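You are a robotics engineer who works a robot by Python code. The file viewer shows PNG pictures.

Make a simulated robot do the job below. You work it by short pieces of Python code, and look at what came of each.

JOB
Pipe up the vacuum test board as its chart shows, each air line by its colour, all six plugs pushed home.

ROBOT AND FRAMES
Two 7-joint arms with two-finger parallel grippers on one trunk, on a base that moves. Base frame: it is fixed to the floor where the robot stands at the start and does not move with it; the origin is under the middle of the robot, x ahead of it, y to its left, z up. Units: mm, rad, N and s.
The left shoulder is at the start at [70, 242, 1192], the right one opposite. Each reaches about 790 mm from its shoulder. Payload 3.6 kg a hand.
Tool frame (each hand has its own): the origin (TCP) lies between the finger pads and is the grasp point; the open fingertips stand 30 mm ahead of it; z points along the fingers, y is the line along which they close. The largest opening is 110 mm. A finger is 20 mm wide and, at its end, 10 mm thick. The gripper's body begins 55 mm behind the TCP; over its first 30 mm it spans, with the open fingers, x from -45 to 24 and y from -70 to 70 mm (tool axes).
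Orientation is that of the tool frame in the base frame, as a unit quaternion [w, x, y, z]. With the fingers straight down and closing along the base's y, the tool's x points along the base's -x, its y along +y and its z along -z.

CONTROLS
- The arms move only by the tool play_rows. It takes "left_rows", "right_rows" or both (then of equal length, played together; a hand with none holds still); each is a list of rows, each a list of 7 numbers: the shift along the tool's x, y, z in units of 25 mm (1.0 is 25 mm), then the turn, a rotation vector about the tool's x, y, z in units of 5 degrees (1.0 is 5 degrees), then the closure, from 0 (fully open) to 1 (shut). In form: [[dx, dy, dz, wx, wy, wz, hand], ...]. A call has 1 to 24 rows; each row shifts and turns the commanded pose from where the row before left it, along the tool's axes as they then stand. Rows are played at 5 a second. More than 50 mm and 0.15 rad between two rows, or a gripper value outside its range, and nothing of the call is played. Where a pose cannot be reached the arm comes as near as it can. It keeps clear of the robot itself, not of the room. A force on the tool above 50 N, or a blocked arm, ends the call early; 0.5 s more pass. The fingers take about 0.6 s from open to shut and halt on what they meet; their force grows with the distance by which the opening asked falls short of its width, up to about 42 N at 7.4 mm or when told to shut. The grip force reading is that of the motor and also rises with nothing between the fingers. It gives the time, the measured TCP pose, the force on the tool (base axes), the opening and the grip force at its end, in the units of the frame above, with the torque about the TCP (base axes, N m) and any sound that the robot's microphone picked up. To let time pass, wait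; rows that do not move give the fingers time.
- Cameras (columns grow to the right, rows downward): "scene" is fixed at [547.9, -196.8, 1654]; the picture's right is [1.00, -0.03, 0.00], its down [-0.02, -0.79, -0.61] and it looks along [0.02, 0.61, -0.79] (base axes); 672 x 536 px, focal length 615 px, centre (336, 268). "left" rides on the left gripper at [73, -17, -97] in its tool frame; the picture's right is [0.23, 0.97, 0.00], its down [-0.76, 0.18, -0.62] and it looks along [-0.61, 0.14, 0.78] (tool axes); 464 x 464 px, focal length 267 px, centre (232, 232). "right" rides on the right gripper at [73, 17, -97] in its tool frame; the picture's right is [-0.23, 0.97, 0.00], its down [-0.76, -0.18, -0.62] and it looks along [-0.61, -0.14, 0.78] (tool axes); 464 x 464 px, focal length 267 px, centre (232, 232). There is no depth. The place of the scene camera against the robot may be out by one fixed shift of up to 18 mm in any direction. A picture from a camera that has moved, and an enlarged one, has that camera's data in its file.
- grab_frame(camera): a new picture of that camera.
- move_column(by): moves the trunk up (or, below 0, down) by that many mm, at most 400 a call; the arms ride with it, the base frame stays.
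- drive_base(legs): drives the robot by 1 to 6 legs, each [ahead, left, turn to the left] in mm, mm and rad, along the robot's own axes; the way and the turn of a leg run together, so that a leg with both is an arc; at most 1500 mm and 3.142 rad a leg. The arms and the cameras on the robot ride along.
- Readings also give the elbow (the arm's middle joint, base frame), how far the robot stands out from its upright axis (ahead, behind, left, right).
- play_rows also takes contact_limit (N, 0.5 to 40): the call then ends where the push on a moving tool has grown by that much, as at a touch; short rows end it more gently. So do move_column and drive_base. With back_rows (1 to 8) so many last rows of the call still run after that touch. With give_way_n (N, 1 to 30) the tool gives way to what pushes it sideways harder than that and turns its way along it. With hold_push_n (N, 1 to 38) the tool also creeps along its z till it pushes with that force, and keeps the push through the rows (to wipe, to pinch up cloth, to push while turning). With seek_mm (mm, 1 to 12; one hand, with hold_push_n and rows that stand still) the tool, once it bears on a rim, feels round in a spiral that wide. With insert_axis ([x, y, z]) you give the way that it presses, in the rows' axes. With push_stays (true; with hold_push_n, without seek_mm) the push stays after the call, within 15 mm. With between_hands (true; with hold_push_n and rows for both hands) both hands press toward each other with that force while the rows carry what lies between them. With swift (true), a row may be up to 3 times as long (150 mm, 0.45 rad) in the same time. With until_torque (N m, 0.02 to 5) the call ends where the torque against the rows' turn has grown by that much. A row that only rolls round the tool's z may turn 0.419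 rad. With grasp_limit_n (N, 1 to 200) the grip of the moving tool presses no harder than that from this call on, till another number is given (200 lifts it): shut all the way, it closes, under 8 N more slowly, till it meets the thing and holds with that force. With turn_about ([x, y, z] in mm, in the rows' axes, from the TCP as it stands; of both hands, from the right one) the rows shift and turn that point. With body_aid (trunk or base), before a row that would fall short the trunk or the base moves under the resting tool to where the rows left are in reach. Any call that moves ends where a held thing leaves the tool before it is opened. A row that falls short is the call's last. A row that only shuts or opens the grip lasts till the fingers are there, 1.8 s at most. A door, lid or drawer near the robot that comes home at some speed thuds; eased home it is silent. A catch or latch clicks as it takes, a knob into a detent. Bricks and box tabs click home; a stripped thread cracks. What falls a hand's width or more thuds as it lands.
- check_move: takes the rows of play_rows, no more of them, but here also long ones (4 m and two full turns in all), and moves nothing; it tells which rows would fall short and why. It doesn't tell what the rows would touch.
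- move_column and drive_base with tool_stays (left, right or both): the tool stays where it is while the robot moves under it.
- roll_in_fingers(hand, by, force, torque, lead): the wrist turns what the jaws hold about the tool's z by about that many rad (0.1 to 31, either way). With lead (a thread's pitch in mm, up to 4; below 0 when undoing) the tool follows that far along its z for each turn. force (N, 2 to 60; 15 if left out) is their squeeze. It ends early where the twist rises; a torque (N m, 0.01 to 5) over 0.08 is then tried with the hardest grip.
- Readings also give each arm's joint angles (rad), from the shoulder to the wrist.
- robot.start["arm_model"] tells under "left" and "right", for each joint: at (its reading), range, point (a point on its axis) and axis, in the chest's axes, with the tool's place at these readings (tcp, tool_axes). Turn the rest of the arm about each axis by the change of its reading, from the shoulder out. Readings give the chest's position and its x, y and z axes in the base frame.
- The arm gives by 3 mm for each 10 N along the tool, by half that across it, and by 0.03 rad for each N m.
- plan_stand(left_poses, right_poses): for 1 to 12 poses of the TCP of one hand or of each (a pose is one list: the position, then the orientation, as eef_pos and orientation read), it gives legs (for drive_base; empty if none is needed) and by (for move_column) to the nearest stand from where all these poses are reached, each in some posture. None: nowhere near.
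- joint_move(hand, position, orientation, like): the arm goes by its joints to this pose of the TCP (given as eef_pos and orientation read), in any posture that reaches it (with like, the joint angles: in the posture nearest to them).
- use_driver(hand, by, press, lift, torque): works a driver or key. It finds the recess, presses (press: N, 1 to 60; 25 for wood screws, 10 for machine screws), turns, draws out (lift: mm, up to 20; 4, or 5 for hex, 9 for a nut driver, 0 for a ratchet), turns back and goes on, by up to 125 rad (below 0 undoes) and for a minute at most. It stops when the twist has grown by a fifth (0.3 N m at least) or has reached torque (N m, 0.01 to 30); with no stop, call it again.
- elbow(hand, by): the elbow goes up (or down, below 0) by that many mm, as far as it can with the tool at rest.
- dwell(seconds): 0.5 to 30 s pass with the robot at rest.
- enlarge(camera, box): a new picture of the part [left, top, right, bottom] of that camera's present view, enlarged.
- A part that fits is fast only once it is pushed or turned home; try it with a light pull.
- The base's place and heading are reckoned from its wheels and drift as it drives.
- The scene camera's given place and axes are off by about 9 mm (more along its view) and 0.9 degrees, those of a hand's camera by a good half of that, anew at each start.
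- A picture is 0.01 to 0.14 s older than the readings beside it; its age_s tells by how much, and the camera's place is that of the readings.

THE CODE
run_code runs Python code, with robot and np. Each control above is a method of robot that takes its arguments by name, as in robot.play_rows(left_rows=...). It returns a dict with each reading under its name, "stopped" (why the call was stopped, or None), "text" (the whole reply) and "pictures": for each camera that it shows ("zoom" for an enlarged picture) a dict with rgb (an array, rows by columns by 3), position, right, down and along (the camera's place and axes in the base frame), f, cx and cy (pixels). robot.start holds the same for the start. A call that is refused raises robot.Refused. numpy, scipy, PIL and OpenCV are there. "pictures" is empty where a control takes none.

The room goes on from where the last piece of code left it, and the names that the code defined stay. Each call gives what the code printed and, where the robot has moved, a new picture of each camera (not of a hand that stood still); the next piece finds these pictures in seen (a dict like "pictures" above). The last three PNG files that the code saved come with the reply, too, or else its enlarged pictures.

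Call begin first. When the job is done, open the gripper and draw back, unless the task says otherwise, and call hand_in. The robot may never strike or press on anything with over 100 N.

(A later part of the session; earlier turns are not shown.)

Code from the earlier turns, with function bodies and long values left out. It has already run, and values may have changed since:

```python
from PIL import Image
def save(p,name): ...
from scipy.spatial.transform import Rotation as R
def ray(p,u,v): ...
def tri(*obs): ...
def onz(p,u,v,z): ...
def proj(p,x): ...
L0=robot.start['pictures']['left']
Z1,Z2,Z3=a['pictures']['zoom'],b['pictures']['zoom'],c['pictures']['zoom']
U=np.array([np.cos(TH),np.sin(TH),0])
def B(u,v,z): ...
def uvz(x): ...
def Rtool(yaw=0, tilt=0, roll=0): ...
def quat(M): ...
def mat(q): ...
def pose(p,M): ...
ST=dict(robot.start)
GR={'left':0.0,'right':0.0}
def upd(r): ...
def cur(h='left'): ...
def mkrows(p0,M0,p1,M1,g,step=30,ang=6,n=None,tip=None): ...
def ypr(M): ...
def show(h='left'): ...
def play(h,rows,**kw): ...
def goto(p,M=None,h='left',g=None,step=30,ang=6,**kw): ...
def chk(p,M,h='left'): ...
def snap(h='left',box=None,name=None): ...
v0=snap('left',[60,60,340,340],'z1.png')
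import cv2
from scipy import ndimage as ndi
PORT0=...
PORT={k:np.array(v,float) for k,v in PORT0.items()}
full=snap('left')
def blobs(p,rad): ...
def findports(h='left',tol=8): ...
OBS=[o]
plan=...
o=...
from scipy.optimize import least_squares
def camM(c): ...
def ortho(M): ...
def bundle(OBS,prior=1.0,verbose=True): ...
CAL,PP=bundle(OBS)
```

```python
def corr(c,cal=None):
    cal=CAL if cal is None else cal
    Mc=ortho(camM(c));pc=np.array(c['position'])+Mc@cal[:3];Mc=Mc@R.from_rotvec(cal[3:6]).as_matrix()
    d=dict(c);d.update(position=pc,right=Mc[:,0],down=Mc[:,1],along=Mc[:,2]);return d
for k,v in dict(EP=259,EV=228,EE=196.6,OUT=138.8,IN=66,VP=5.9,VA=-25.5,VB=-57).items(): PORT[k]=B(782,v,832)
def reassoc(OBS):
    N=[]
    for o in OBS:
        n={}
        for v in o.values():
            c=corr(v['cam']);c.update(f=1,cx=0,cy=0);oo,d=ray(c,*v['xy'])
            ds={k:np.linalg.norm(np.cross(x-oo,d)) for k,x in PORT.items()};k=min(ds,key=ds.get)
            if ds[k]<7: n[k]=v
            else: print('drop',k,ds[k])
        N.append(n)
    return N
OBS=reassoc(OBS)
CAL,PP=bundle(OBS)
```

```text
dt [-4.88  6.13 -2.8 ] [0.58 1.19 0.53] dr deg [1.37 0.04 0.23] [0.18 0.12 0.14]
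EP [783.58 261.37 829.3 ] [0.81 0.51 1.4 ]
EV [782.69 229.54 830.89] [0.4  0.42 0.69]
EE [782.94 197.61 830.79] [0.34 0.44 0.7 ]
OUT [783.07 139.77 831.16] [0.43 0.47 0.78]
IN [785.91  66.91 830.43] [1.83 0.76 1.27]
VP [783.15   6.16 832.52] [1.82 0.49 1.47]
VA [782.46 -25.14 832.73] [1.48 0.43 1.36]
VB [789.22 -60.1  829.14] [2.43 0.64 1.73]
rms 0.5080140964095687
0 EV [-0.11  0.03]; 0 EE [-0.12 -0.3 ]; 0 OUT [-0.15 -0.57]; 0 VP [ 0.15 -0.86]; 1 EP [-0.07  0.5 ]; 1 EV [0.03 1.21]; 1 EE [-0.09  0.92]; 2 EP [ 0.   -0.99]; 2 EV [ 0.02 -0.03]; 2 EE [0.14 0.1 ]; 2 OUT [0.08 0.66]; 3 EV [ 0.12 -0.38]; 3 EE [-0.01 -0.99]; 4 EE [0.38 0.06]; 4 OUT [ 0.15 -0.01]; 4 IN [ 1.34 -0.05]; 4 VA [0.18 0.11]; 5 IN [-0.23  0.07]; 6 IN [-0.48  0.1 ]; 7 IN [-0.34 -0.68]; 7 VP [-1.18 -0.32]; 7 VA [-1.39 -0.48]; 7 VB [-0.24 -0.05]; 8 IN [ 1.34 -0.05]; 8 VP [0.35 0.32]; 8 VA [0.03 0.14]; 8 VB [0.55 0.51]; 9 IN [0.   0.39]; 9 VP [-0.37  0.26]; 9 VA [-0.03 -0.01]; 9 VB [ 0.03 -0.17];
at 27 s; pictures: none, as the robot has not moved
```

```python
AM=robot.start['arm_model']
def fk(h,q,allp=False):
    m=AM[h];Rr=np.eye(3);t=np.zeros(3);pts=[]
    for i in range(7):
        a=np.array(m['axis'][i]);a=a/np.linalg.norm(a);p=np.array(m['point'][i])
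        pts.append(Rr@p+t)
        Ri=R.from_rotvec(a*(q[i]-m['at'][i])).as_matrix()
        t=Rr@(p-Ri@p)+t;Rr=Rr@Ri
    C=ortho(np.array(ST['chest axes']).T);c=np.array(ST['chest position'])
    P=c+C@(Rr@np.array(m['tcp'])+t);M=C@Rr@ortho(np.array(m['tool_axes']).T)
    if allp: return P,M,[c+C@x for x in pts]
    return P,M
P,M,pts=fk('left',ST['left_joint angles'],True);print(P,cur()[0],ypr(M),ypr(cur()[1]),[uvz(x) for x in pts])
def ik(h,p,M,q0,wt=0.02):
    rg=np.array(AM[h]['range']);q0=np.clip(np.array(q0,float),rg[:,0]+.02,rg[:,1]-.02)
    def f(q):
        P,Mq=fk(h,q);return np.r_[(P-p)/10,R.from_matrix(M.T@Mq).as_rotvec()*20,wt*(q-q0)]
    s=least_squares(f,q0,bounds=(rg[:,0]+.01,rg[:,1]-.01));P,Mq,pts=fk(h,s.x,True)
    return s.x,round(np.linalg.norm(P-p),1),uvz(pts[3])
q0=[1.6,0.7,-1.4,1.8,1.4,-1,1.9]
for n,(p,a) in dict(view=((640,60,900),(0,25,0)),VA=((758,-25,853),(0,20,0)),EP=((758,261,853),(0,20,0)),y2=((610,-130,810),(0,20,0)),b1=((520,250,810),(180,20,0)),b2=((520,-55,810),(180,20,0))).items():
    for qq in ([1.6,0.7,-1.4,1.8,1.4,-1,1.9],[1.6,0.7,-1.4,1.8,-1.7,1,-1.2]):
        print(n,*ik('left',B(*p),Rtool(*a),qq))
```

```text
[578.33 280.14 900.58] [577.8 282.3 900.4] [ -0.05  24.86 -20.2 ] [ -0.01  24.84 -20.24] [array([ 246.01,  113.52, 1099.51]), array([ 246.28,  181.52, 1099.53]), array([ 310.58,  245.86, 1121.52]), array([ 481.87,  377.51, 1164.84]), array([ 526.44,  298.05, 1132.51]), array([ 560.13,  118.41, 1062.36]), array([ 583.23,  101.12, 1015.59])]
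view [ 1.91  0.63 -1.78  2.15  1.62 -1.67  2.1 ] 0.0 [ 514.55  341.76 1120.79]
view [ 2.18  0.54 -2.09  2.15 -2.32  1.36 -1.82] 0.0 [ 512.23  320.07 1189.91]
VA [ 1.72  0.24 -1.67  1.4   1.64 -1.57  1.7 ] 0.0 [ 554.86  226.36 1070.4 ]
VA [ 1.96  0.17 -2.03  1.4  -2.04  1.25 -2.18] 0.0 [ 556.35  208.38 1134.46]
EP [ 1.63  0.94 -1.53  1.61  1.64 -1.42  1.13] 0.0 [ 450.88  416.09 1064.38]
EP [ 1.93  0.91 -1.97  1.61 -2.08  1.18 -2.68] 0.0 [ 459.68  410.28 1115.19]
y2 [ 1.73 -0.01 -1.85  1.67  1.6  -1.63  2.29] 0.0 [ 556.1   148.05 1068.3 ]
y2 [ 1.96 -0.11 -2.08  1.67 -2.2   1.31 -1.61] 0.0 [ 551.56  120.39 1133.51]
b1 [-0.58  2.56 -0.16  2.14  2.85 -0.42  2.99] 32.2 [ 453.7   357.26 1255.37]
b1 [ 1.6   1.16 -1.71  2.05 -2.11  1.87  0.29] 0.0 [ 395.35  454.87 1064.96]
b2 [ 2.05  0.29 -2.56  2.2   2.85  0.3   2.99] 42.3 [ 547.09  252.98 1149.49]
b2 [ 1.6   0.25 -1.7   1.76 -1.99  1.75  0.96] 0.0 [ 548.72  228.62 1033.25]
at 27 s; pictures: none, as the robot has not moved
```

```python
goto(B(540,250,1050),Rtool(0,20));show()
q,e,el=ik('left',B(540,250,1050),Rtool(0,20),[1.9,0.8,-1.7,2.2,1.6,-1.6,1.9]);print(q,e,el)
try:
    r=upd(robot.joint_move(hand='left',position=[float(x) for x in B(540,250,1050)],orientation=quat(Rtool(0,20)),like=[float(x) for x in q]));print(r['text'])
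except robot.Refused as e: print(e)
show()
```

```text
left uvz [ 539.06  248.1  1052.9 ] yaw,tilt,roll [-0.2  20.17  0.23] F [0.74 0.26 0.4 ] w 109.9 gf 0.0 q [-0.16  1.83  0.92  2.4   2.39 -1.85  1.61] elb [ 311.76  478.4  1177.2 ] stop None
[ 2.32  1.37 -1.51  2.4   2.46 -2.09  1.75] 0.0 [ 330.31  482.18 1134.08]
clock: 34.3
left_eef_pos: [419.3, 424.9, 1050.7]
left_orientation: [0.171, -0.176, 0.969, 0.031]
left_wrist_force: [-0.2, -0.1, -0.3]
left_ft_torque: [0.01, 0.1, 0.01]
left_gripper_width: 109.9
left_grip_force: 0.1
left_joint angles: [2.035, 1.367, -1.288, 2.409, 2.402, -2.107, 1.77]
left_elbow: [142.9, 567.1, 1136.6]
right_eef_pos: [540.2, -181.1, 1101.5]
right_orientation: [0.0, -0.177, 0.984, -0.001]
right_wrist_force: [0.2, 1.0, 0.1]
right_ft_torque: [-0.04, 0.05, -0.03]
right_gripper_width: 109.9
right_grip_force: 0.0
right_joint angles: [2.222, 1.304, -1.206, 2.381, -1.974, 2.623, -2.979]
right_elbow: [524.3, -437.4, 1158.6]
trunk travel left (down, up): [-223.0, 540.0]
robot x, y, heading: [156.2, -7.0, 0.355]
stands out: [419.0, 313.0, 608.0, 603.0]
chest position: [231.5, 24.3, 1109.3]
chest axes: [[0.9125, 0.3403, -0.2269], [-0.3494, 0.937, 0.0], [0.2126, 0.0793, 0.9739]]
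left uvz [ 541.99  250.2  1050.7 ] yaw,tilt,roll [-0.01 20.01 -0.01] F [-0.22 -0.02 -0.3 ] w 109.9 gf 0.1 q [ 2.04  1.37 -1.29  2.41  2.4  -2.11  1.77] elb [ 333.29  480.56 1136.6 ] stop None
at 34 s; pictures: scene, left
```

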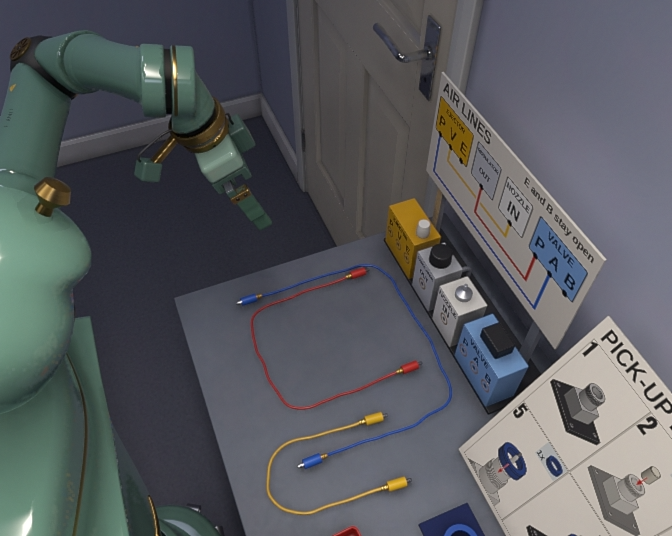

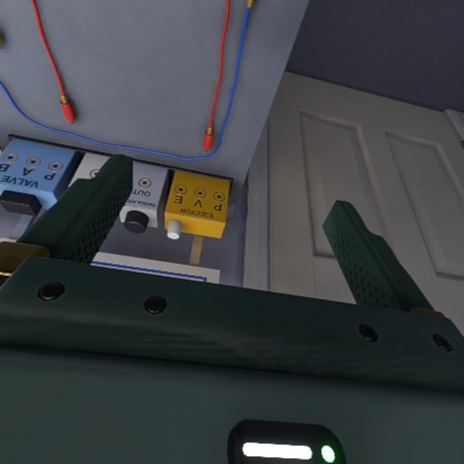

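```python
def settle(t=0.5): return upd(robot.dwell(seconds=t))
def go(p,M=None,h='left',fix=2,tol=0.5,**kw):
    p=np.array(p,float)
    if M is None: M=cur(h)[1]
    r=goto(p,M,h,**kw)
    if r['stopped']: return r
    settle()
    for i in range(fix):
        p1,M1=cur(h);e=np.linalg.norm(p-p1);ea=np.degrees(np.linalg.norm(R.from_matrix(M1.T@M).as_rotvec()))
        if e<tol and ea<0.3: break
        if e>12 or ea>4: print('SHORT',e,ea);r['stopped']='short';break
        r=goto(p,M,h);settle()
        if r['stopped']: break
    return r
_f=findports
def findports(h='left',tol=6):
    full=corr(snap(h));res={}
    for k,x in PORT.items():
        uv=proj(full,x);d=(x-full['position'])@full['along']
        if d<30 or not(15<uv[0]<449 and 10<uv[1]<290): continue
        s=int(max(78,45*267/d));l=int(np.clip(uv[0]-s/2,0,464-s));t=int(np.clip(uv[1]-s/2,0,464-s))
        z=snap(h,[l,t,l+s,t+s]);uz=proj(corr(z),x);rad=3.4*z['f']/d
        bl=blobs(z,rad)
        if not bl: continue
        b=min(bl,key=lambda b:np.hypot(b[0]-uz[0],b[1]-uz[1]));e=np.hypot(b[0]-uz[0],b[1]-uz[1])*d/z['f']
        if e<tol: res[k]=dict(xy=((b[0]-z['cx'])/z['f'],(b[1]-z['cy'])/z['f']),cam={a:z[a] for a in('position','right','down','along')},tp=z['tp'],tM=z['tM'],e=float(e),r=b[2]*d/z['f'])
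    return res
for k in PP: PORT[k]=PP[k]
OBS1=OBS;OBS=[]
plan=[((620,200,960),(0,20,0)),((700,240,890),(0,25,0)),((700,250,900),(-35,25,0)),((700,170,900),(35,25,0)),((680,190,890),(0,25,-25)),((690,130,870),(0,35,0)),((690,90,890),(0,25,25)),((700,0,880),(0,25,0)),((700,40,900),(-35,25,0)),((690,-20,900),(25,25,0)),((640,40,900),(0,25,-20)),((700,40,920),(0,5,0))]
for p,a in plan:
    r=go(B(*p),Rtool(*a),fix=1);show()
    if r['stopped']: break
    o=findports();OBS.append(o);print({k:round(v['e'],1) for k,v in o.items()})
CAL,PP=bundle(OBS)
_=snap('left',name='z1.png')
```

```text
left uvz [619.44 200.47 960.  ] yaw,tilt,roll [ 0.11 19.79  0.01] F [ 0.5  -0.08  0.8 ] w 109.9 gf 0.0 q [ 1.77  1.11 -1.37  2.26  1.96 -1.9   1.74] elb [ 412.21  449.51 1097.5 ] stop None
{'EP': 1.3, 'EV': 1.8, 'EE': 1.6, 'OUT': 1.3, 'VP': 1.3, 'VA': 1.2}
left uvz [699.74 239.3  890.  ] yaw,tilt,roll [-0.07 25.12 -0.09] F [ 0.05 -0.44  0.4 ] w 109.9 gf 0.0 q [ 1.54  1.09 -1.33  2.    1.59 -1.61  1.4 ] elb [ 415.49  444.86 1051.5 ] stop None
{'EP': 2.6, 'EV': 1.9, 'EE': 2.1}
left uvz [699.58 249.4  900.1 ] yaw,tilt,roll [-34.81  25.12   0.11] F [-0.63  0.02 -0.3 ] w 109.9 gf 0.0 q [ 1.49  1.16 -1.22  1.89  1.83 -1.45  0.51] elb [ 395.95  458.83 1050.4 ] stop None
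{'EP': 1.5, 'EV': 1.2, 'EE': 1.0, 'OUT': 1.0, 'IN': 2.1}
left uvz [700.91 169.1  901.  ] yaw,tilt,roll [35.25 25.06  0.18] F [-0.73 -0.8   0.1 ] w 109.9 gf 0.1 q [ 1.77  0.77 -1.56  1.94  1.78 -2.03  2.45] elb [ 494.87  377.52 1078.1 ] stop None
{'EP': 0.7, 'EV': 0.7, 'EE': 1.0}
left uvz [680.07 187.83 890.2 ] yaw,tilt,roll [  0.04  25.02 -25.12] F [-0.41  0.9   0.6 ] w 109.9 gf 0.1 q [ 1.42  1.18 -1.24  2.06  1.66 -1.17  1.3 ] elb [ 389.06  464.94 1042.1 ] stop None
{'EP': 3.1, 'EV': 2.4, 'EE': 2.6, 'OUT': 2.7, 'IN': 0.6, 'VP': 2.2, 'VA': 2.4, 'VB': 2.0}
left uvz [688.49 130.08 868.5 ] yaw,tilt,roll [-0.05 35.14  0.02] F [-0.72  0.91  0.4 ] w 109.9 gf 0.1 q [ 1.5   0.85 -1.42  2.14  1.28 -1.72  1.83] elb [ 468.9   397.97 1019.4 ] stop None
{'EE': 0.6, 'OUT': 0.5, 'IN': 1.3, 'VA': 0.6}
left uvz [688.46  88.21 889.6 ] yaw,tilt,roll [-0.19 25.03 24.84] F [-0.28 -0.75 -0.2 ] w 109.9 gf 0.1 q [ 1.78  0.47 -1.66  1.9   1.83 -2.3   2.14] elb [ 540.09  297.17 1071.9 ] stop None
{'EP': 0.8, 'EV': 0.9, 'EE': 0.6, 'OUT': 0.4, 'IN': 0.4}
left uvz [700.11   2.11 880.9 ] yaw,tilt,roll [-0.54 24.87  0.06] F [ 0.02 -0.22  0.1 ] w 109.9 gf 0.0 q [ 1.6   0.41 -1.43  1.83  1.6  -1.93  1.99] elb [ 543.49  281.48 1029.1 ] stop None
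{'EE': 2.4, 'IN': 1.4, 'VP': 1.7, 'VA': 1.6, 'VB': 1.0}
left uvz [699.74  40.06 900.1 ] yaw,tilt,roll [-34.9   24.99   0.23] F [-0.04 -0.09  0.3 ] w 109.9 gf 0.0 q [ 1.52  0.62 -1.25  1.91  1.65 -1.71  1.13] elb [ 515.22  344.13 1016.7 ] stop None
{'OUT': 0.2, 'IN': 1.8, 'VP': 1.3, 'VA': 1.1, 'VB': 2.4}
left uvz [690.79 -19.28 901.2 ] yaw,tilt,roll [25.05 24.9  -0.08] F [-0.15  0.16  0.2 ] w 109.9 gf 0.0 q [ 1.78  0.25 -1.58  1.71  1.83 -2.09  2.6 ] elb [ 556.18  229.7  1080.  ] stop None
{'EE': 3.6, 'OUT': 3.2, 'IN': 2.0, 'VP': 3.6, 'VA': 4.2}
left uvz [640.64  40.59 899.  ] yaw,tilt,roll [ -0.03  24.96 -20.26] F [ 0.08  0.5  -0.3 ] w 109.9 gf 0.1 q [ 1.46  0.76 -1.27  2.21  1.49 -1.62  1.97] elb [ 480.83  377.67 1012.1 ] stop None
{'OUT': 0.8, 'IN': 1.1, 'VP': 1.3, 'VA': 1.0, 'VB': 1.2}
left uvz [698.29  39.33 920.  ] yaw,tilt,roll [0.05 4.92 0.15] F [-0.02  0.22  0.1 ] w 109.9 gf 0.0 q [ 1.77  0.45 -1.45  1.62  2.13 -2.02  1.83] elb [ 542.22  292.32 1078.4 ] stop None
{'OUT': 0.9, 'IN': 0.3, 'VP': 1.6, 'VA': 2.3}
dt [-5.49 -2.38 -1.85] [0.36 0.46 0.29] dr deg [0.09 0.64 0.56] [0.09 0.07 0.04]
EP [783.25 264.28 827.51] [0.36 0.29 0.45]
EV [783.62 232.14 827.33] [0.34 0.25 0.43]
EE [783.88 200.03 827.29] [0.26 0.23 0.29]
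OUT [784.62 141.94 826.94] [0.34 0.22 0.3 ]
IN [785.86  67.82 826.32] [0.27 0.23 0.3 ]
VP [787.27   6.57 825.25] [0.39 0.24 0.3 ]
VA [787.7  -25.56 825.12] [0.47 0.23 0.36]
VB [788.78 -57.93 824.42] [0.52 0.25 0.33]
rms 0.583674955945911
0 EP [0.72 0.58]; 0 EV [0.61 0.52]; 0 EE [0.5  0.52]; 0 OUT [0.32 0.45]; 0 VP [0.18 0.18]; 0 VA [0.03 0.2 ]; 1 EP [-0.1  -0.19]; 1 EV [-0.16 -0.23]; 1 EE [-0.26 -0.19]; 2 EP [-0.08  0.51]; 2 EV [-0.07  0.37]; 2 EE [-0.13  0.32]; 2 OUT [-0.08  0.09]; 2 IN [ 0.09 -0.17]; 3 EP [0.18 1.25]; 3 EV [0.14 1.13]; 3 EE [0.15 1.05]; 4 EP [ 0.02 -0.16]; 4 EV [ 0.04 -0.11]; 4 EE [-0.02 -0.03]; 4 OUT [-0.15  0.  ]; 4 IN [-0.64 -0.  ]; 4 VP [-0.12 -0.1 ]; 4 VA [-0.38 -0.12]; 4 VB [-0.09 -0.01]; 5 EE [ 0.81 -0.15]; 5 OUT [ 0.75 -0.16]; 5 IN [ 0.49 -0.24]; 5 VA [ 0.18 -0.67]; 6 EP [-1.43 -0.57]; 6 EV [-1.41 -0.53]; 6 EE [-1.33 -0.43]; 6 OUT [-1.46 -0.37]; 6 IN [-1.93 -0.21]; 7 EE [-0.25  0.31]; 7 IN [0.04 0.55]; 7 VP [-0.05  0.31]; 7 VA [0.01 0.43]; 7 VB [-0.03  0.35]; 8 OUT [0.28 0.61]; 8 IN [0.79 0.41]; 8 VP [ 1.18 -0.03]; 8 VA [ 1.31 -0.05]; 8 VB [ 1.6  -0.24]; 9 EE [ 0.1  -0.13]; 9 OUT [ 0.41 -0.06]; 9 IN [ 0.59 -0.04]; 9 VP [ 0.55 -0.38]; 9 VA [ 0.67 -0.32]; 10 OUT [-0.27  0.1 ]; 10 IN [-0.21  0.16]; 10 VP [-0.08 -0.1 ]; 10 VA [-0.13 -0.05]; 10 VB [-0.07 -0.16]; 11 OUT [-1.77 -0.35]; 11 IN [-1.4  -0.11]; 11 VP [-1.1  -0.01]; 11 VA [-0.92  0.11];
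at 73 s; pictures: scene, left, z1.png
```

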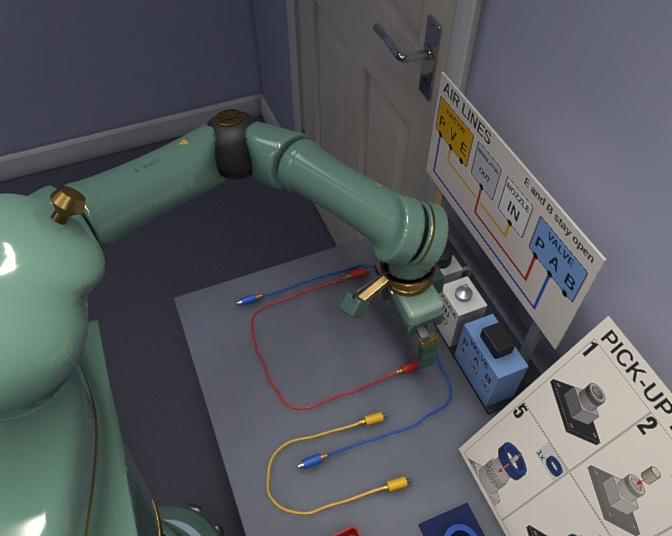

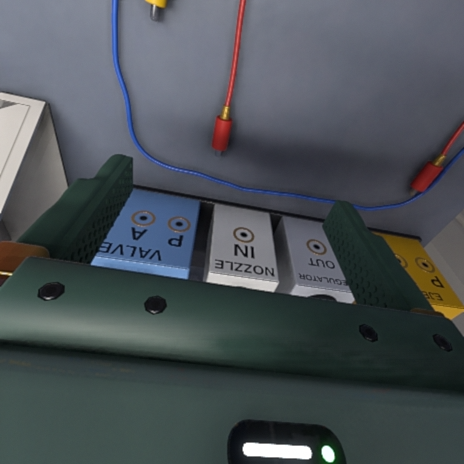

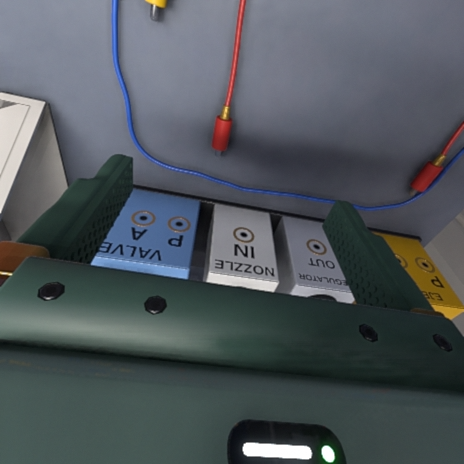

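```python
def bundle2(OBS):
    names=list(PORT);vv=np.array([uvz(PORT[k])[1] for k in names]);nv=len(OBS)
    data=[(i,k,v) for i,o in enumerate(OBS) for k,v in o.items()]
    pre=[(ortho(camM(v['cam'])),np.array(v['cam']['position']),v['tp']) for i,k,v in data]
    def ports(x): return {k:B(x[6]+x[7]*(x[10+j]-100)/100,x[10+j],x[8]+x[9]*(x[10+j]-100)/100) for j,k in enumerate(names)}
    def res(x,raw=False):
        dR=R.from_rotvec(x[3:6]).as_matrix();P=ports(x);N=x[19:].reshape(nv,6);NR=R.from_rotvec(N[:,3:]).as_matrix();out=[]
        for (i,k,v),(Mc,pc,tp) in zip(data,pre):
            pc=tp+N[i,:3]+NR[i]@(pc+Mc@x[:3]-tp);Mc=NR[i]@Mc@dR
            q=Mc.T@(P[k]-pc);s=1+x[18]
            out+=[q[0]-s*v['xy'][0]*q[2],q[1]-s*v['xy'][1]*q[2]]
        if raw: return np.array(out).reshape(-1,2),N
        return np.r_[np.array(out)/0.08,x[:3]/4,x[3:6]/0.007,x[9]/0.3,x[18]/0.005,(N[:,:3]/0.6).ravel(),(N[:,3:]/0.003).ravel()]
    x0=np.r_[np.zeros(6),785,-1.5,826,0,vv,0,np.zeros(6*nv)]
    s=least_squares(res,x0,loss='soft_l1',f_scale=2,x_scale='jac');x=s.x;sd=np.sqrt(np.diag(np.linalg.inv(s.jac.T@s.jac)))
    print('dt',x[:3],sd[:3],'dr',np.degrees(x[3:6]),np.degrees(sd[3:6]),'line',x[6:10],sd[6:10],'scale',x[18])
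    rr,N=res(x,True);print('rms',np.sqrt((rr**2).mean()),N[:,:3].std(0),np.degrees(N[:,3:].std(0)))
    P=ports(x)
    for k in P: print(k,uvz(P[k]))
    return x[:6],P
CAL,PP=bundle2(OBS)
CALb,PPb=bundle2(OBS+OBS1)
go(B(620,130,860),Rtool(0,20),g=1.0,fix=0);settle(1);show()
fz=snap('left',[150,120,310,280],'z1.png')
for cal in (np.zeros(6),CAL,CALb):
    c=corr(fz,cal);print([proj(c,fz['tp']+fz['tM']@np.array(t)) for t in([10,0,30],[-10,0,30],[0,0,0])])
_=snap('scene',[270,260,430,420],'z2.png')
```

```text
dt [-2.8   0.26 -2.27] [0.77 0.97 1.08] dr [0.22 0.12 0.38] [0.14 0.15 0.13] line [785.63  -0.95 828.53   0.11] [0.64 0.36 0.96 0.22] scale 0.0015126471135685977
rms 0.023618012698933776 [0.36 0.59 0.46] [0.08 0.06 0.06]
EP [784.05 265.15 828.71]
EV [784.36 233.   828.68]
EE [784.66 200.87 828.64]
OUT [785.22 142.69 828.58]
IN [785.93  68.52 828.5 ]
VP [786.51   7.33 828.44]
VA [786.82 -24.75 828.4 ]
VB [787.13 -56.83 828.37]
dt [-3.51  0.28 -2.59] [0.61 0.84 0.88] dr [0.25 0.25 0.29] [0.11 0.12 0.1 ] line [785.18  -1.25 828.78   0.05] [0.5  0.31 0.83 0.19] scale -0.00015491175887935728
rms 0.020845633095156305 [0.39 0.64 0.53] [0.06 0.07 0.07]
EP [783.12 264.49 828.87]
EV [783.52 232.47 828.85]
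EE [783.92 200.45 828.84]
OUT [784.65 142.43 828.81]
IN [785.58  68.43 828.77]
VP [786.34   7.35 828.74]
VA [786.75 -24.68 828.72]
VB [787.15 -56.73 828.7 ]
left uvz [621.06 127.75 860.6 ] yaw,tilt,roll [ 0.02 20.17  0.2 ] F [ 0.29  0.21 -0.3 ] w 0.1 gf 32.6 q [ 1.54  0.88 -1.45  2.24  1.63 -1.86  1.94] elb [ 464.97  402.86 1032.3 ] stop None
[array([242.68, 175.43]), array([219.31, 264.65]), array([228.95, 320.39])]
[array([255.13, 179.38]), array([231.52, 267.29]), array([244.71, 321.81])]
[array([257.49, 179.98]), array([233.49, 267.63]), array([247.4 , 322.04])]
at 76 s; pictures: scene, left, z1.png, z2.png
```

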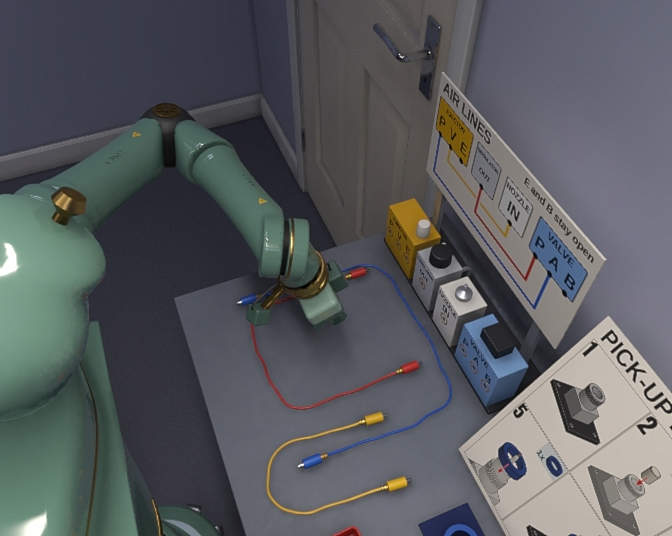

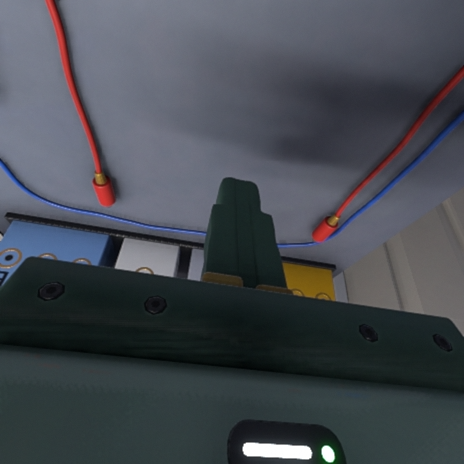

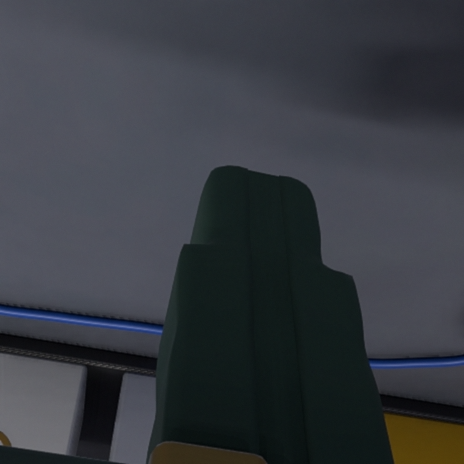

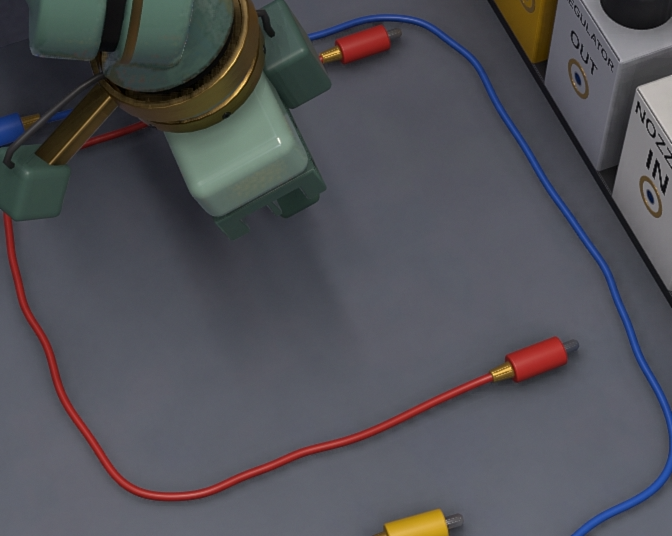

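```python
CAL,PP=CALb,PPb
PORT.update(PP)
go(B(620,130,828),Rtool(0,15),fix=0);show()
r=goto(B(620,130,790),Rtool(0,15),step=2,contact_limit=3);show();print(r['text'][:400])
settle(1);show()
p,M=cur();print('corner',uvz(p+M@np.array([10,0,30])))
go(p+np.array([0,0,50]),fix=0);show()
```

```text
left uvz [620.03 132.41 826.6 ] yaw,tilt,roll [ 0.1  14.97  0.07] F [ 0.23  0.34 -0.1 ] w 0.1 gf 32.2 q [ 1.48  0.87 -1.46  2.17  1.63 -1.81  1.87] elb [ 463.51  402.66 1020.9 ] stop None
STOP stopped in row 11 (left hand): the force on the tool changed by as much as was asked; the commanded pose now lies on the row's line, as far along as the tool got
left uvz [617.91 131.61 811.9 ] yaw,tilt,roll [-0.03 15.07 -0.05] F [ 1.53 -0.47  1.5 ] w 0.1 gf 32.2 q [ 1.44  0.86 -1.47  2.16  1.57 -1.78  1.85] elb [ 461.91  399.53 1011.3 ] stop stopped in row 11 (left hand): the force on the tool changed by as much as was asked; the commanded pose now lies on the row's line, as far along as the tool got
clock: 80.0
left_eef_pos: [532.1, 340.6, 811.9]
left_orientation: [0.129, -0.177, 0.975, 0.023]
left_wrist_force: [1.6, 0.1, 1.5]
left_ft_torque: [0.0, 0.05, 0.0]
left_gripper_width: 0.1
left_grip_force: 32.2
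left_joint angles: [1.443, 0.864, -1.47, 2.157, 1.567, -1.778, 1.854]
left_elbow: [291.8, 536.5, 1011.3]
right_eef_pos: [539.5, -181.1, 1099.5]
right_orientation: [-0.001, -0.177, 0.984, 0.0]
left uvz [618.68 132.5  810.6 ] yaw,tilt,roll [-0.02 14.95 -0.03] F [ 0.71 -1.23  1.8 ] w 0.1 gf 32.7 q [ 1.44  0.87 -1.47  2.16  1.57 -1.78  1.85] elb [ 459.24  399.25 1009.2 ] stop None
corner [616.76 132.48 779.04]
left uvz [617.67 130.95 860.5 ] yaw,tilt,roll [ 0.1  14.97  0.07] F [ 0.26 -0.74  0.4 ] w 0.1 gf 32.9 q [ 1.57  0.87 -1.45  2.2   1.74 -1.87  1.9 ] elb [ 467.01  405.73 1039.5 ] stop None
at 82 s; pictures: scene, left
```

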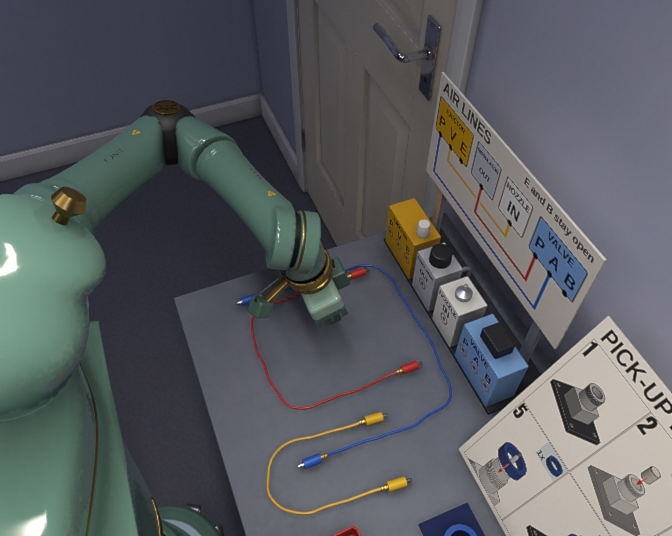

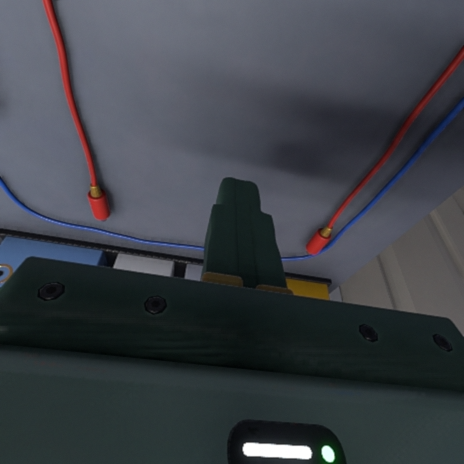

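```python
ZT=780.0
s=snap('left');c=corr(s)
print(uvz(onz(c,318,243,ZT+8)),uvz(onz(c,99,207,ZT+8)))
def gw(w): return float(np.clip(1-w/110,0,1))
go(B(680,232,865),Rtool(0,15),g=gw(70),fix=0);settle(0.5);show()
z=snap('left',[170,130,330,290],'z1.png')
```

```text
[708.88 228.89 788.  ] [713.7   29.41 788.  ]
left uvz [680.81 233.28 867.9 ] yaw,tilt,roll [-0.01 14.97  0.09] F [-0.8  -0.13 -1.3 ] w 69.9 gf 0.0 q [ 1.52  1.04 -1.33  1.95  1.76 -1.74  1.43] elb [ 424.76  438.27 1043.8 ] stop None
at 85 s; pictures: scene, left, z1.png
```

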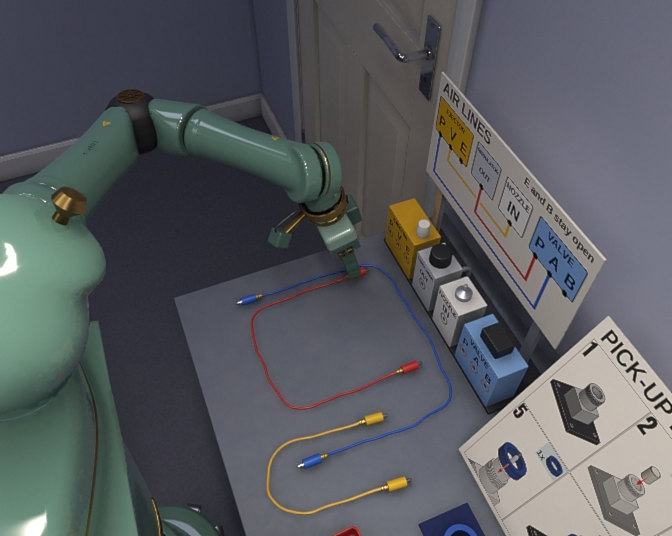

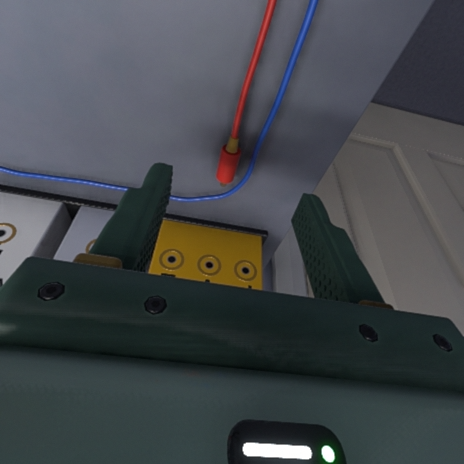

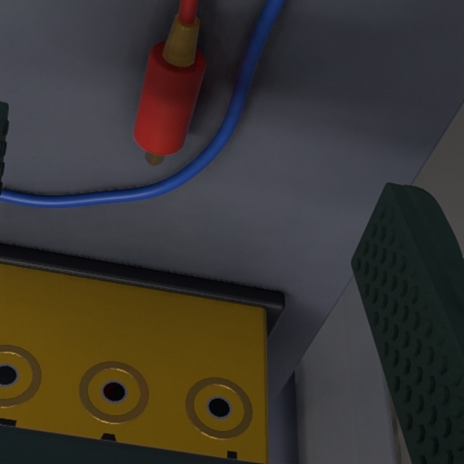

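```python
from PIL import ImageDraw
def cmask(rgb,col):
    im=cv2.GaussianBlur(np.asarray(rgb).astype(np.float32),(0,0),0.8);r,g,b=im[...,0],im[...,1],im[...,2]
    if col=='red': return (r>1.7*g)&(r>1.35*b)&(r>35)
    if col=='blue': return (b>1.7*r)&(b>1.3*g)&(b>45)
    if col=='yellow': return (r>1.9*b)&(g>1.5*b)&(r>50)&(g>0.6*r)
def projn(p,X):
    r=X-p['position'];z=r@p['along'];return np.c_[p['cx']+p['f']*(r@p['right'])/z,p['cy']+p['f']*(r@p['down'])/z]
def cyl(cn,ax,rad,a,b,n=40):
    e1=np.cross(ax,[0,0,1.]);e1/=np.linalg.norm(e1);e2=np.cross(ax,e1);t=np.linspace(0,2*np.pi,n,endpoint=False)
    ring=np.outer(np.cos(t),e1)+np.outer(np.sin(t),e2)
    return np.vstack([cn+ax*a+ring*rad,cn+ax*b+ring*rad])
def axis(yaw,pit=0): y=np.radians(yaw);p=np.radians(pit);return B(np.cos(y)*np.cos(p),np.sin(y)*np.cos(p),np.sin(p))
PR,PL=8.0,28.0
def drawplug(d,c,cn,ax,col=(0,255,0)):
    for rad,a,b in((PR,-PL/2,PL/2),(3,PL/2,PL/2+11)):
        h=cv2.convexHull(projn(c,cyl(cn,ax,rad,a,b)).astype(np.float32))[:,0,:]-0.5
        d.line([tuple(x) for x in h]+[tuple(h[0])],fill=col)
def fitplug(col,guess,yaw0,name='z1.png',free=False,h='left'):
    full=corr(snap(h));uv=proj(full,guess);dist=(guess-full['position'])@full['along']
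    s=int(max(78,70*267/dist));l=int(np.clip(uv[0]-s/2,0,464-s));t=int(np.clip(uv[1]-s/2,0,464-s))
    z=snap(h,[l,t,l+s,t+s]);c=corr(z);k=c['f']/dist
    m0=cmask(z['rgb'],col);m0=ndi.binary_fill_holes(m0);ks=int(11*k)|1
    m=cv2.morphologyEx(m0.astype('uint8'),cv2.MORPH_OPEN,cv2.getStructuringElement(cv2.MORPH_ELLIPSE,(ks,ks)))
    lab,n=ndi.label(m);uz=proj(c,guess)
    i=min(range(1,n+1),key=lambda i:np.hypot(*(np.array(ndi.center_of_mass(lab==i))[::-1]-uz)))
    mm=ndi.binary_dilation(lab==i,iterations=int(3*k))&m0
    cs=cv2.findContours(mm.astype('uint8'),cv2.RETR_EXTERNAL,cv2.CHAIN_APPROX_NONE)[0];cs=max(cs,key=len)[:,0,:]+0.5
    def res(x):
        rad,L=(x[3],x[4]) if free else (PR,PL)
        H=cv2.convexHull(projn(c,cyl(B(x[0],x[1],ZT+rad),axis(x[2]),rad,-L/2,L/2)).astype(np.float32))
        return np.array([cv2.pointPolygonTest(H,(float(a),float(b)),True)-0.5 for a,b in cs[::3]])/k
    g=uvz(onz(c,*(np.array(ndi.center_of_mass(lab==i))[::-1]),ZT+PR))
    x0=np.array([g[0],g[1],yaw0]+([PR,PL] if free else []),float)
    s=least_squares(lambda d:res(x0+d-1),np.ones(len(x0)),loss='cauchy',f_scale=0.25,diff_step=0.02);x=x0+s.x-1
    im=Image.fromarray(np.asarray(z['rgb']).astype('uint8'));d=ImageDraw.Draw(im);drawplug(d,c,B(x[0],x[1],ZT+PR),axis(x[2]));im.save(name)
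    print('plug',x,'med',np.median(np.abs(s.fun)))
    return B(x[0],x[1],ZT+PR),x[2]
cn,yw=fitplug('red',B(709,229,788),0,free=True)
c=corr(z)
for uv in((275,10),(252,55),(240,100),(225,137),(200,163),(160,188)): print(uvz(onz(c,*uv,ZT+2)))
print(uvz(onz(c,154,158,ZT+8)))
```

```text
plug [709.79 229.68   0.82   6.91  21.82] med 0.07911978402903092
[680.2 248.9 782. ]
[693.27 247.33 782.  ]
[707.14 248.31 782.  ]
[720.19 247.87 782.  ]
[731.26 243.59 782.  ]
[744.   234.63 782.  ]
[727.32 229.98 788.  ]
at 85 s; pictures: z1.png
```

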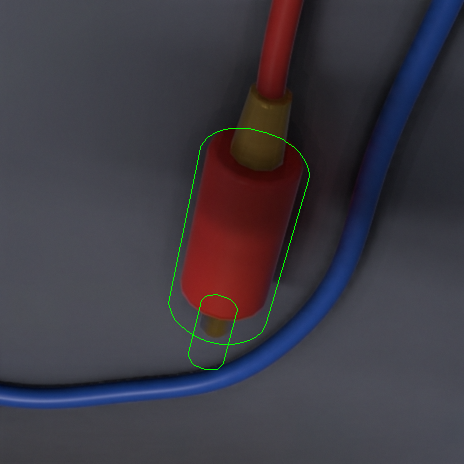

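```python
def onu(p,a,b,u):
    o,d=ray(p,a,b);return o+d*(u-o@U)/(d@U)
c0=corr(v0)
print('ej top',uvz(onu(c0,366,332,783)),'reg top',uvz(onu(c0,198,305,785)))
# scene camera pose from known points
pts=[(Z2,180,115,PORT['EP']),(Z2,198,143,PORT['EV']),(Z2,216,173,PORT['EE']),(Z2,251,231,PORT['OUT']),(Z2,300,310,PORT['IN']),(Z2,344,379,PORT['VP']),(Z2,367,418,PORT['VA']),(Z2,392,458,PORT['VB']),(Z2,109,208,B(709.8,229.7,787)),(Z2,224,417,B(714.5,29.4,787))]
def rs(x): return np.r_[np.concatenate([(proj(corr(p,x),X)-[a,b])/1.5 for p,a,b,X in pts]),x[:3]/15,x[3:]/0.015]
s=least_squares(rs,np.zeros(6),x_scale=[1,1,1,.001,.001,.001]);SC=s.x;print(SC,s.fun)
zc=corr(Z2,SC);z1c=corr(Z1,SC)
print('valve top',uvz(onu(zc,343,325,786.5)),uvz(onu(zc,415,448,787)))
print('valve back',uvz(onz(zc,487,415,uvz(onu(zc,415,448,787))[2])))
print('reg knob',uvz(tri((zc,294,159),(c0,147,343))[0]),'ej',uvz(tri((zc,255,98),(c0,240,362))[0]))
print('chart',uvz(tri((z1c,219,205),(corr(L0),0,0))[0]) if 0 else '',[uvz(onu(z1c,*uv,u)) for uv in((219,205),(458,533),(248,22),(550,370)) for u in(850,870)])
PR,PL=7.0,22.0
cn,yw=fitplug('red',B(709,229,788),0)
```

```text
ej top [783.   277.32 879.3 ] reg top [785.   169.54 878.75]
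[-11.38   3.11  18.44   0.01  -0.01  -0.01] [-0.18 -0.23 -0.29  0.4   0.01  0.37  0.11 -0.26 -0.33 -0.63 -0.86  0.12 -0.21  0.06 -0.23  0.41  0.13 -0.39  1.82  0.12 -0.76  0.21  1.23  0.43 -0.75 -0.62]
valve top [786.5   22.3  874.55] [787.   -70.86 868.56]
valve back [841.08 -67.42 868.56]
reg knob [809.33 142.41 899.63] ej [808.18 201.5  903.11]
chart  [array([850.  , 281.05, 934.16]), array([870.  , 312.27, 900.14]), array([850.  , -88.1 , 943.52]), array([870.  , -74.73, 909.96]), array([ 850.  ,  279.71, 1123.85]), array([ 870.  ,  310.87, 1099.01]), array([ 850.  ,  -89.94, 1128.53]), array([ 870.  ,  -76.66, 1103.92])]
plug [709.62 229.69   0.81] med 0.1129070921657619
at 85 s; pictures: z1.png
```

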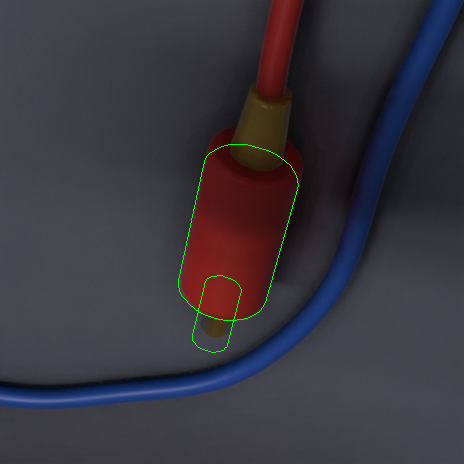

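```python
PL=26.0
EST={h:cur(h) for h in('left','right')}
def blend(h,p,M,gain=0.45):
    pm,Mm=cur(h);rv=R.from_matrix(M.T@Mm).as_rotvec()
    if np.linalg.norm(pm-p)>4 or np.linalg.norm(rv)>0.03: gain=1
    EST[h]=(p+gain*(pm-p),M@R.from_rotvec(gain*rv).as_matrix())
def mv(p=None,M=None,h='left',g=None,step=25,ang=5,tip=None,wait=0.5,n=None,**kw):
    p0,M0=EST[h]
    p=p0 if p is None else np.array(p,float);M=M0 if M is None else M
    if g is not None: GR[h]=g
    r=play(h,mkrows(p0,M0,p,M,GR[h],step,ang,n=n,tip=tip),**kw)
    st=r['stopped']
    if 'sound' in r['text'] or 'click' in r['text'] or 'thud' in r['text']: print('SOUND',[l for l in r['text'].split('\n') if any(w in l for w in('sound','click','thud'))])
    if wait: settle(wait)
    blend(h,p,M,1 if st else 0.45)
    e=np.linalg.norm(cur(h)[0]-p)
    if e>4 and not st: print('OFF by',e)
    return r
def fitplug(col,guess,yaw0,name='z1.png',free=False,h='left'):
    full=corr(snap(h));uv=proj(full,guess);dist=(guess-full['position'])@full['along']
    s=int(max(78,70*267/dist));l=int(np.clip(uv[0]-s/2,0,464-s));t=int(np.clip(uv[1]-s/2,0,464-s))
    z=snap(h,[l,t,l+s,t+s]);c=corr(z);k=c['f']/dist
    c['position']=c['position']+EST[h][0]-cur(h)[0]
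    m0=cmask(z['rgb'],col);ks=int(10*k)|1
    m=cv2.morphologyEx(ndi.binary_fill_holes(m0).astype('uint8'),cv2.MORPH_OPEN,cv2.getStructuringElement(cv2.MORPH_ELLIPSE,(ks,ks)))
    lab,n=ndi.label(m);uz=proj(c,guess)
    i=min(range(1,n+1),key=lambda i:np.hypot(*(np.array(ndi.center_of_mass(lab==i))[::-1]-uz)))
    mm=ndi.binary_dilation(lab==i,iterations=int(7*k))&m0
    cs=cv2.findContours(mm.astype('uint8'),cv2.RETR_EXTERNAL,cv2.CHAIN_APPROX_NONE)[0];cs=max(cs,key=len)[:,0,:]+0.5
    def res(x):
        rad,L=(x[3],x[4]) if free else (PR,PL)
        cc=B(x[0],x[1],ZT+rad);ax=axis(x[2])
        H=cv2.convexHull(projn(c,np.vstack([cyl(cc,ax,rad,-L/2+.8,L/2-.8),cyl(cc,ax,rad-.8,-L/2,L/2)])).astype(np.float32))
        return np.array([cv2.pointPolygonTest(H,(float(a),float(b)),True)-0.5 for a,b in cs[::3]])/k
    g=uvz(onz(c,*(np.array(ndi.center_of_mass(lab==i))[::-1]),ZT+PR))
    x0=np.array([g[0],g[1],yaw0]+([PR,PL] if free else []),float)
    s=least_squares(lambda d:res(x0+d-1),np.ones(len(x0)),loss='cauchy',f_scale=0.25,diff_step=0.02);x=x0+s.x-1
    im=Image.fromarray(np.asarray(z['rgb']).astype('uint8'));d=ImageDraw.Draw(im);drawplug(d,c,B(x[0],x[1],ZT+PR),axis(x[2]));im.save(name)
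    print('plug',x,'med',np.median(np.abs(s.fun)))
    return B(x[0],x[1],ZT+PR),x[2]
cn,yw=fitplug('red',B(709,229,788),0,free=True)
TL=12
mv(B(670,227,835),Rtool(0.8,TL),g=gw(17));settle(0.5);show()
_=snap('left',[170,100,330,260],'z2.png')
```

```text
plug [708.07 229.68   0.8    6.92  26.81] med 0.07475771747393525
left uvz [669.86 224.9  834.  ] yaw,tilt,roll [ 0.51 12.28  0.05] F [-0.2   0.61 -0.7 ] w 16.8 gf 0.1 q [ 1.46  1.02 -1.36  1.94  1.72 -1.71  1.45] elb [ 428.15  433.37 1027.7 ] stop None
at 87 s; pictures: scene, left, z1.png, z2.png
```

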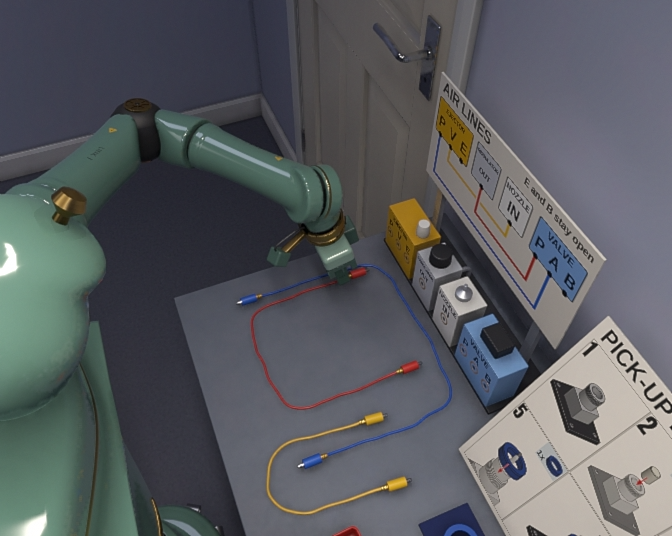

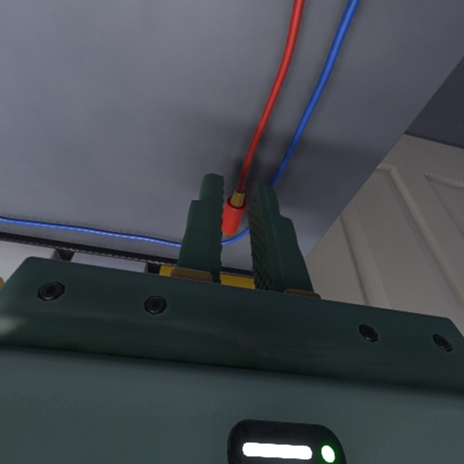

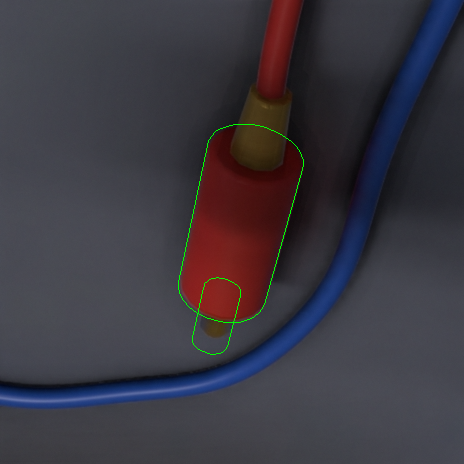

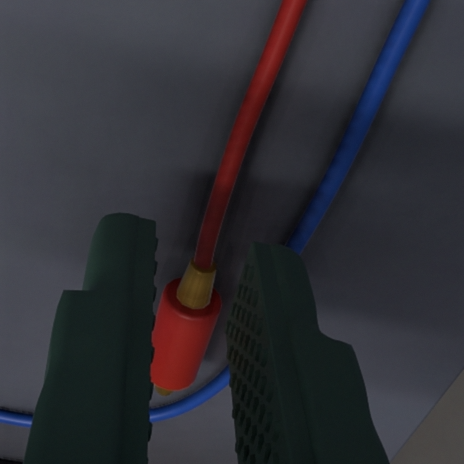

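```python
PL=26.5
mv(B(672,226.5,812.7),step=5,contact_limit=4);show()
mv(B(674,229.5,812.7),g=gw(40),n=4);show()
mv(B(701,229.7,812.7),g=gw(30),step=5);show()
_=snap('left',[170,100,330,260],'z2.png')
```

```text
left uvz [673.04 226.26 811.7 ] yaw,tilt,roll [ 0.25 12.25 -0.04] F [-0.39 -0.18  1.3 ] w 16.8 gf 0.1 q [ 1.42  1.01 -1.36  1.91  1.66 -1.66  1.42] elb [ 428.23  430.45 1019.6 ] stop None
left uvz [674.58 230.07 811.3 ] yaw,tilt,roll [ 0.58 11.97 -0.37] F [-1.11 -0.12  1.4 ] w 39.8 gf 0.1 q [ 1.42  1.01 -1.36  1.9   1.67 -1.65  1.39] elb [ 423.38  433.45 1023.8 ] stop None
left uvz [701.42 229.27 811.1 ] yaw,tilt,roll [ 0.54 12.05 -0.5 ] F [-0.03  0.76 -0.5 ] w 29.6 gf 0.0 q [ 1.43  0.95 -1.35  1.78  1.68 -1.65  1.33] elb [ 444.34  421.3  1017.3 ] stop None
at 93 s; pictures: scene, left, z2.png
```

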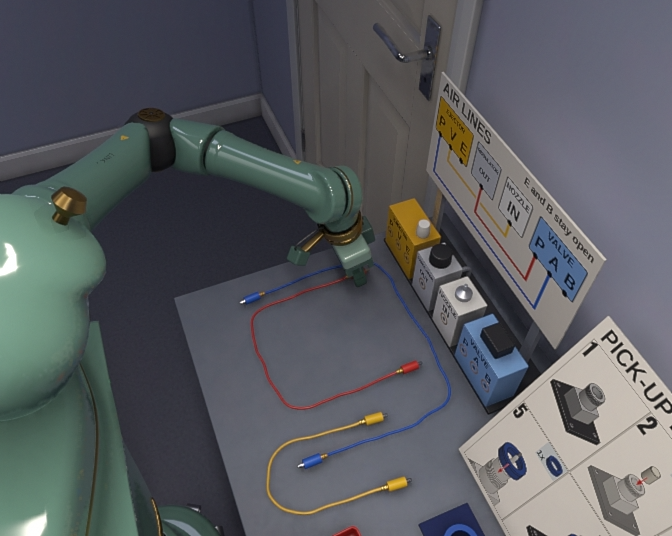

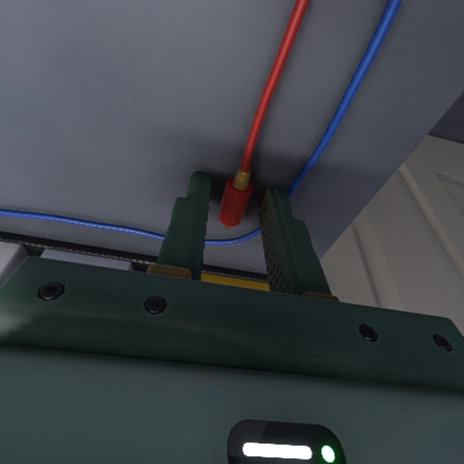

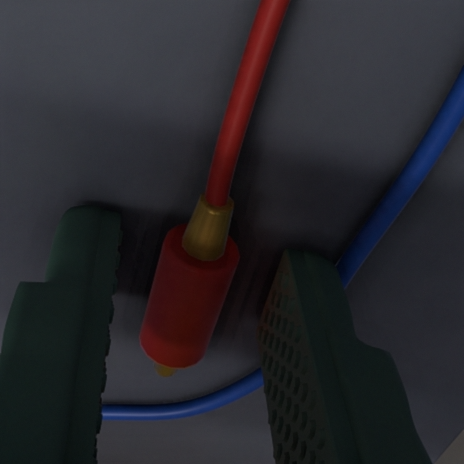

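```python
cn,yw=fitplug('red',B(708,229.7,787),0)
mv(g=gw(18),n=2);mv(g=1.0,n=3);show()
def intool(cn,ax,h='left'):
    p,M=EST[h];return M.T@(cn-p),M.T@ax
PC,PA=intool(cn,axis(yw));print(PC,PA)
g0=snap('left',[190,140,290,240],'z2.png')
mv(EST['left'][0]+B(0,0,50),step=10);show()
g1=snap('left',[190,140,290,240],'z3.png')
```

```text
plug [707.8  229.92   1.08] med 0.16459346004620182
left uvz [702.24 229.18 810.6 ] yaw,tilt,roll [ 0.55 11.93 -0.48] F [ 0.41 -0.05  0.  ] w 12.6 gf 42.2 q [ 1.43  0.95 -1.35  1.77  1.68 -1.65  1.33] elb [ 444.73  421.48 1018.3 ] stop None
[-0.88  0.75 24.73] [-0.98  0.01  0.21]
left uvz [702.38 229.55 862.1 ] yaw,tilt,roll [ 0.55 11.93 -0.48] F [-0.91  0.13  0.6 ] w 12.6 gf 42.0 q [ 1.54  0.96 -1.33  1.81  1.82 -1.77  1.39] elb [ 444.85  425.49 1039.2 ] stop None
at 98 s; pictures: scene, left, z1.png, z2.png, z3.png
```

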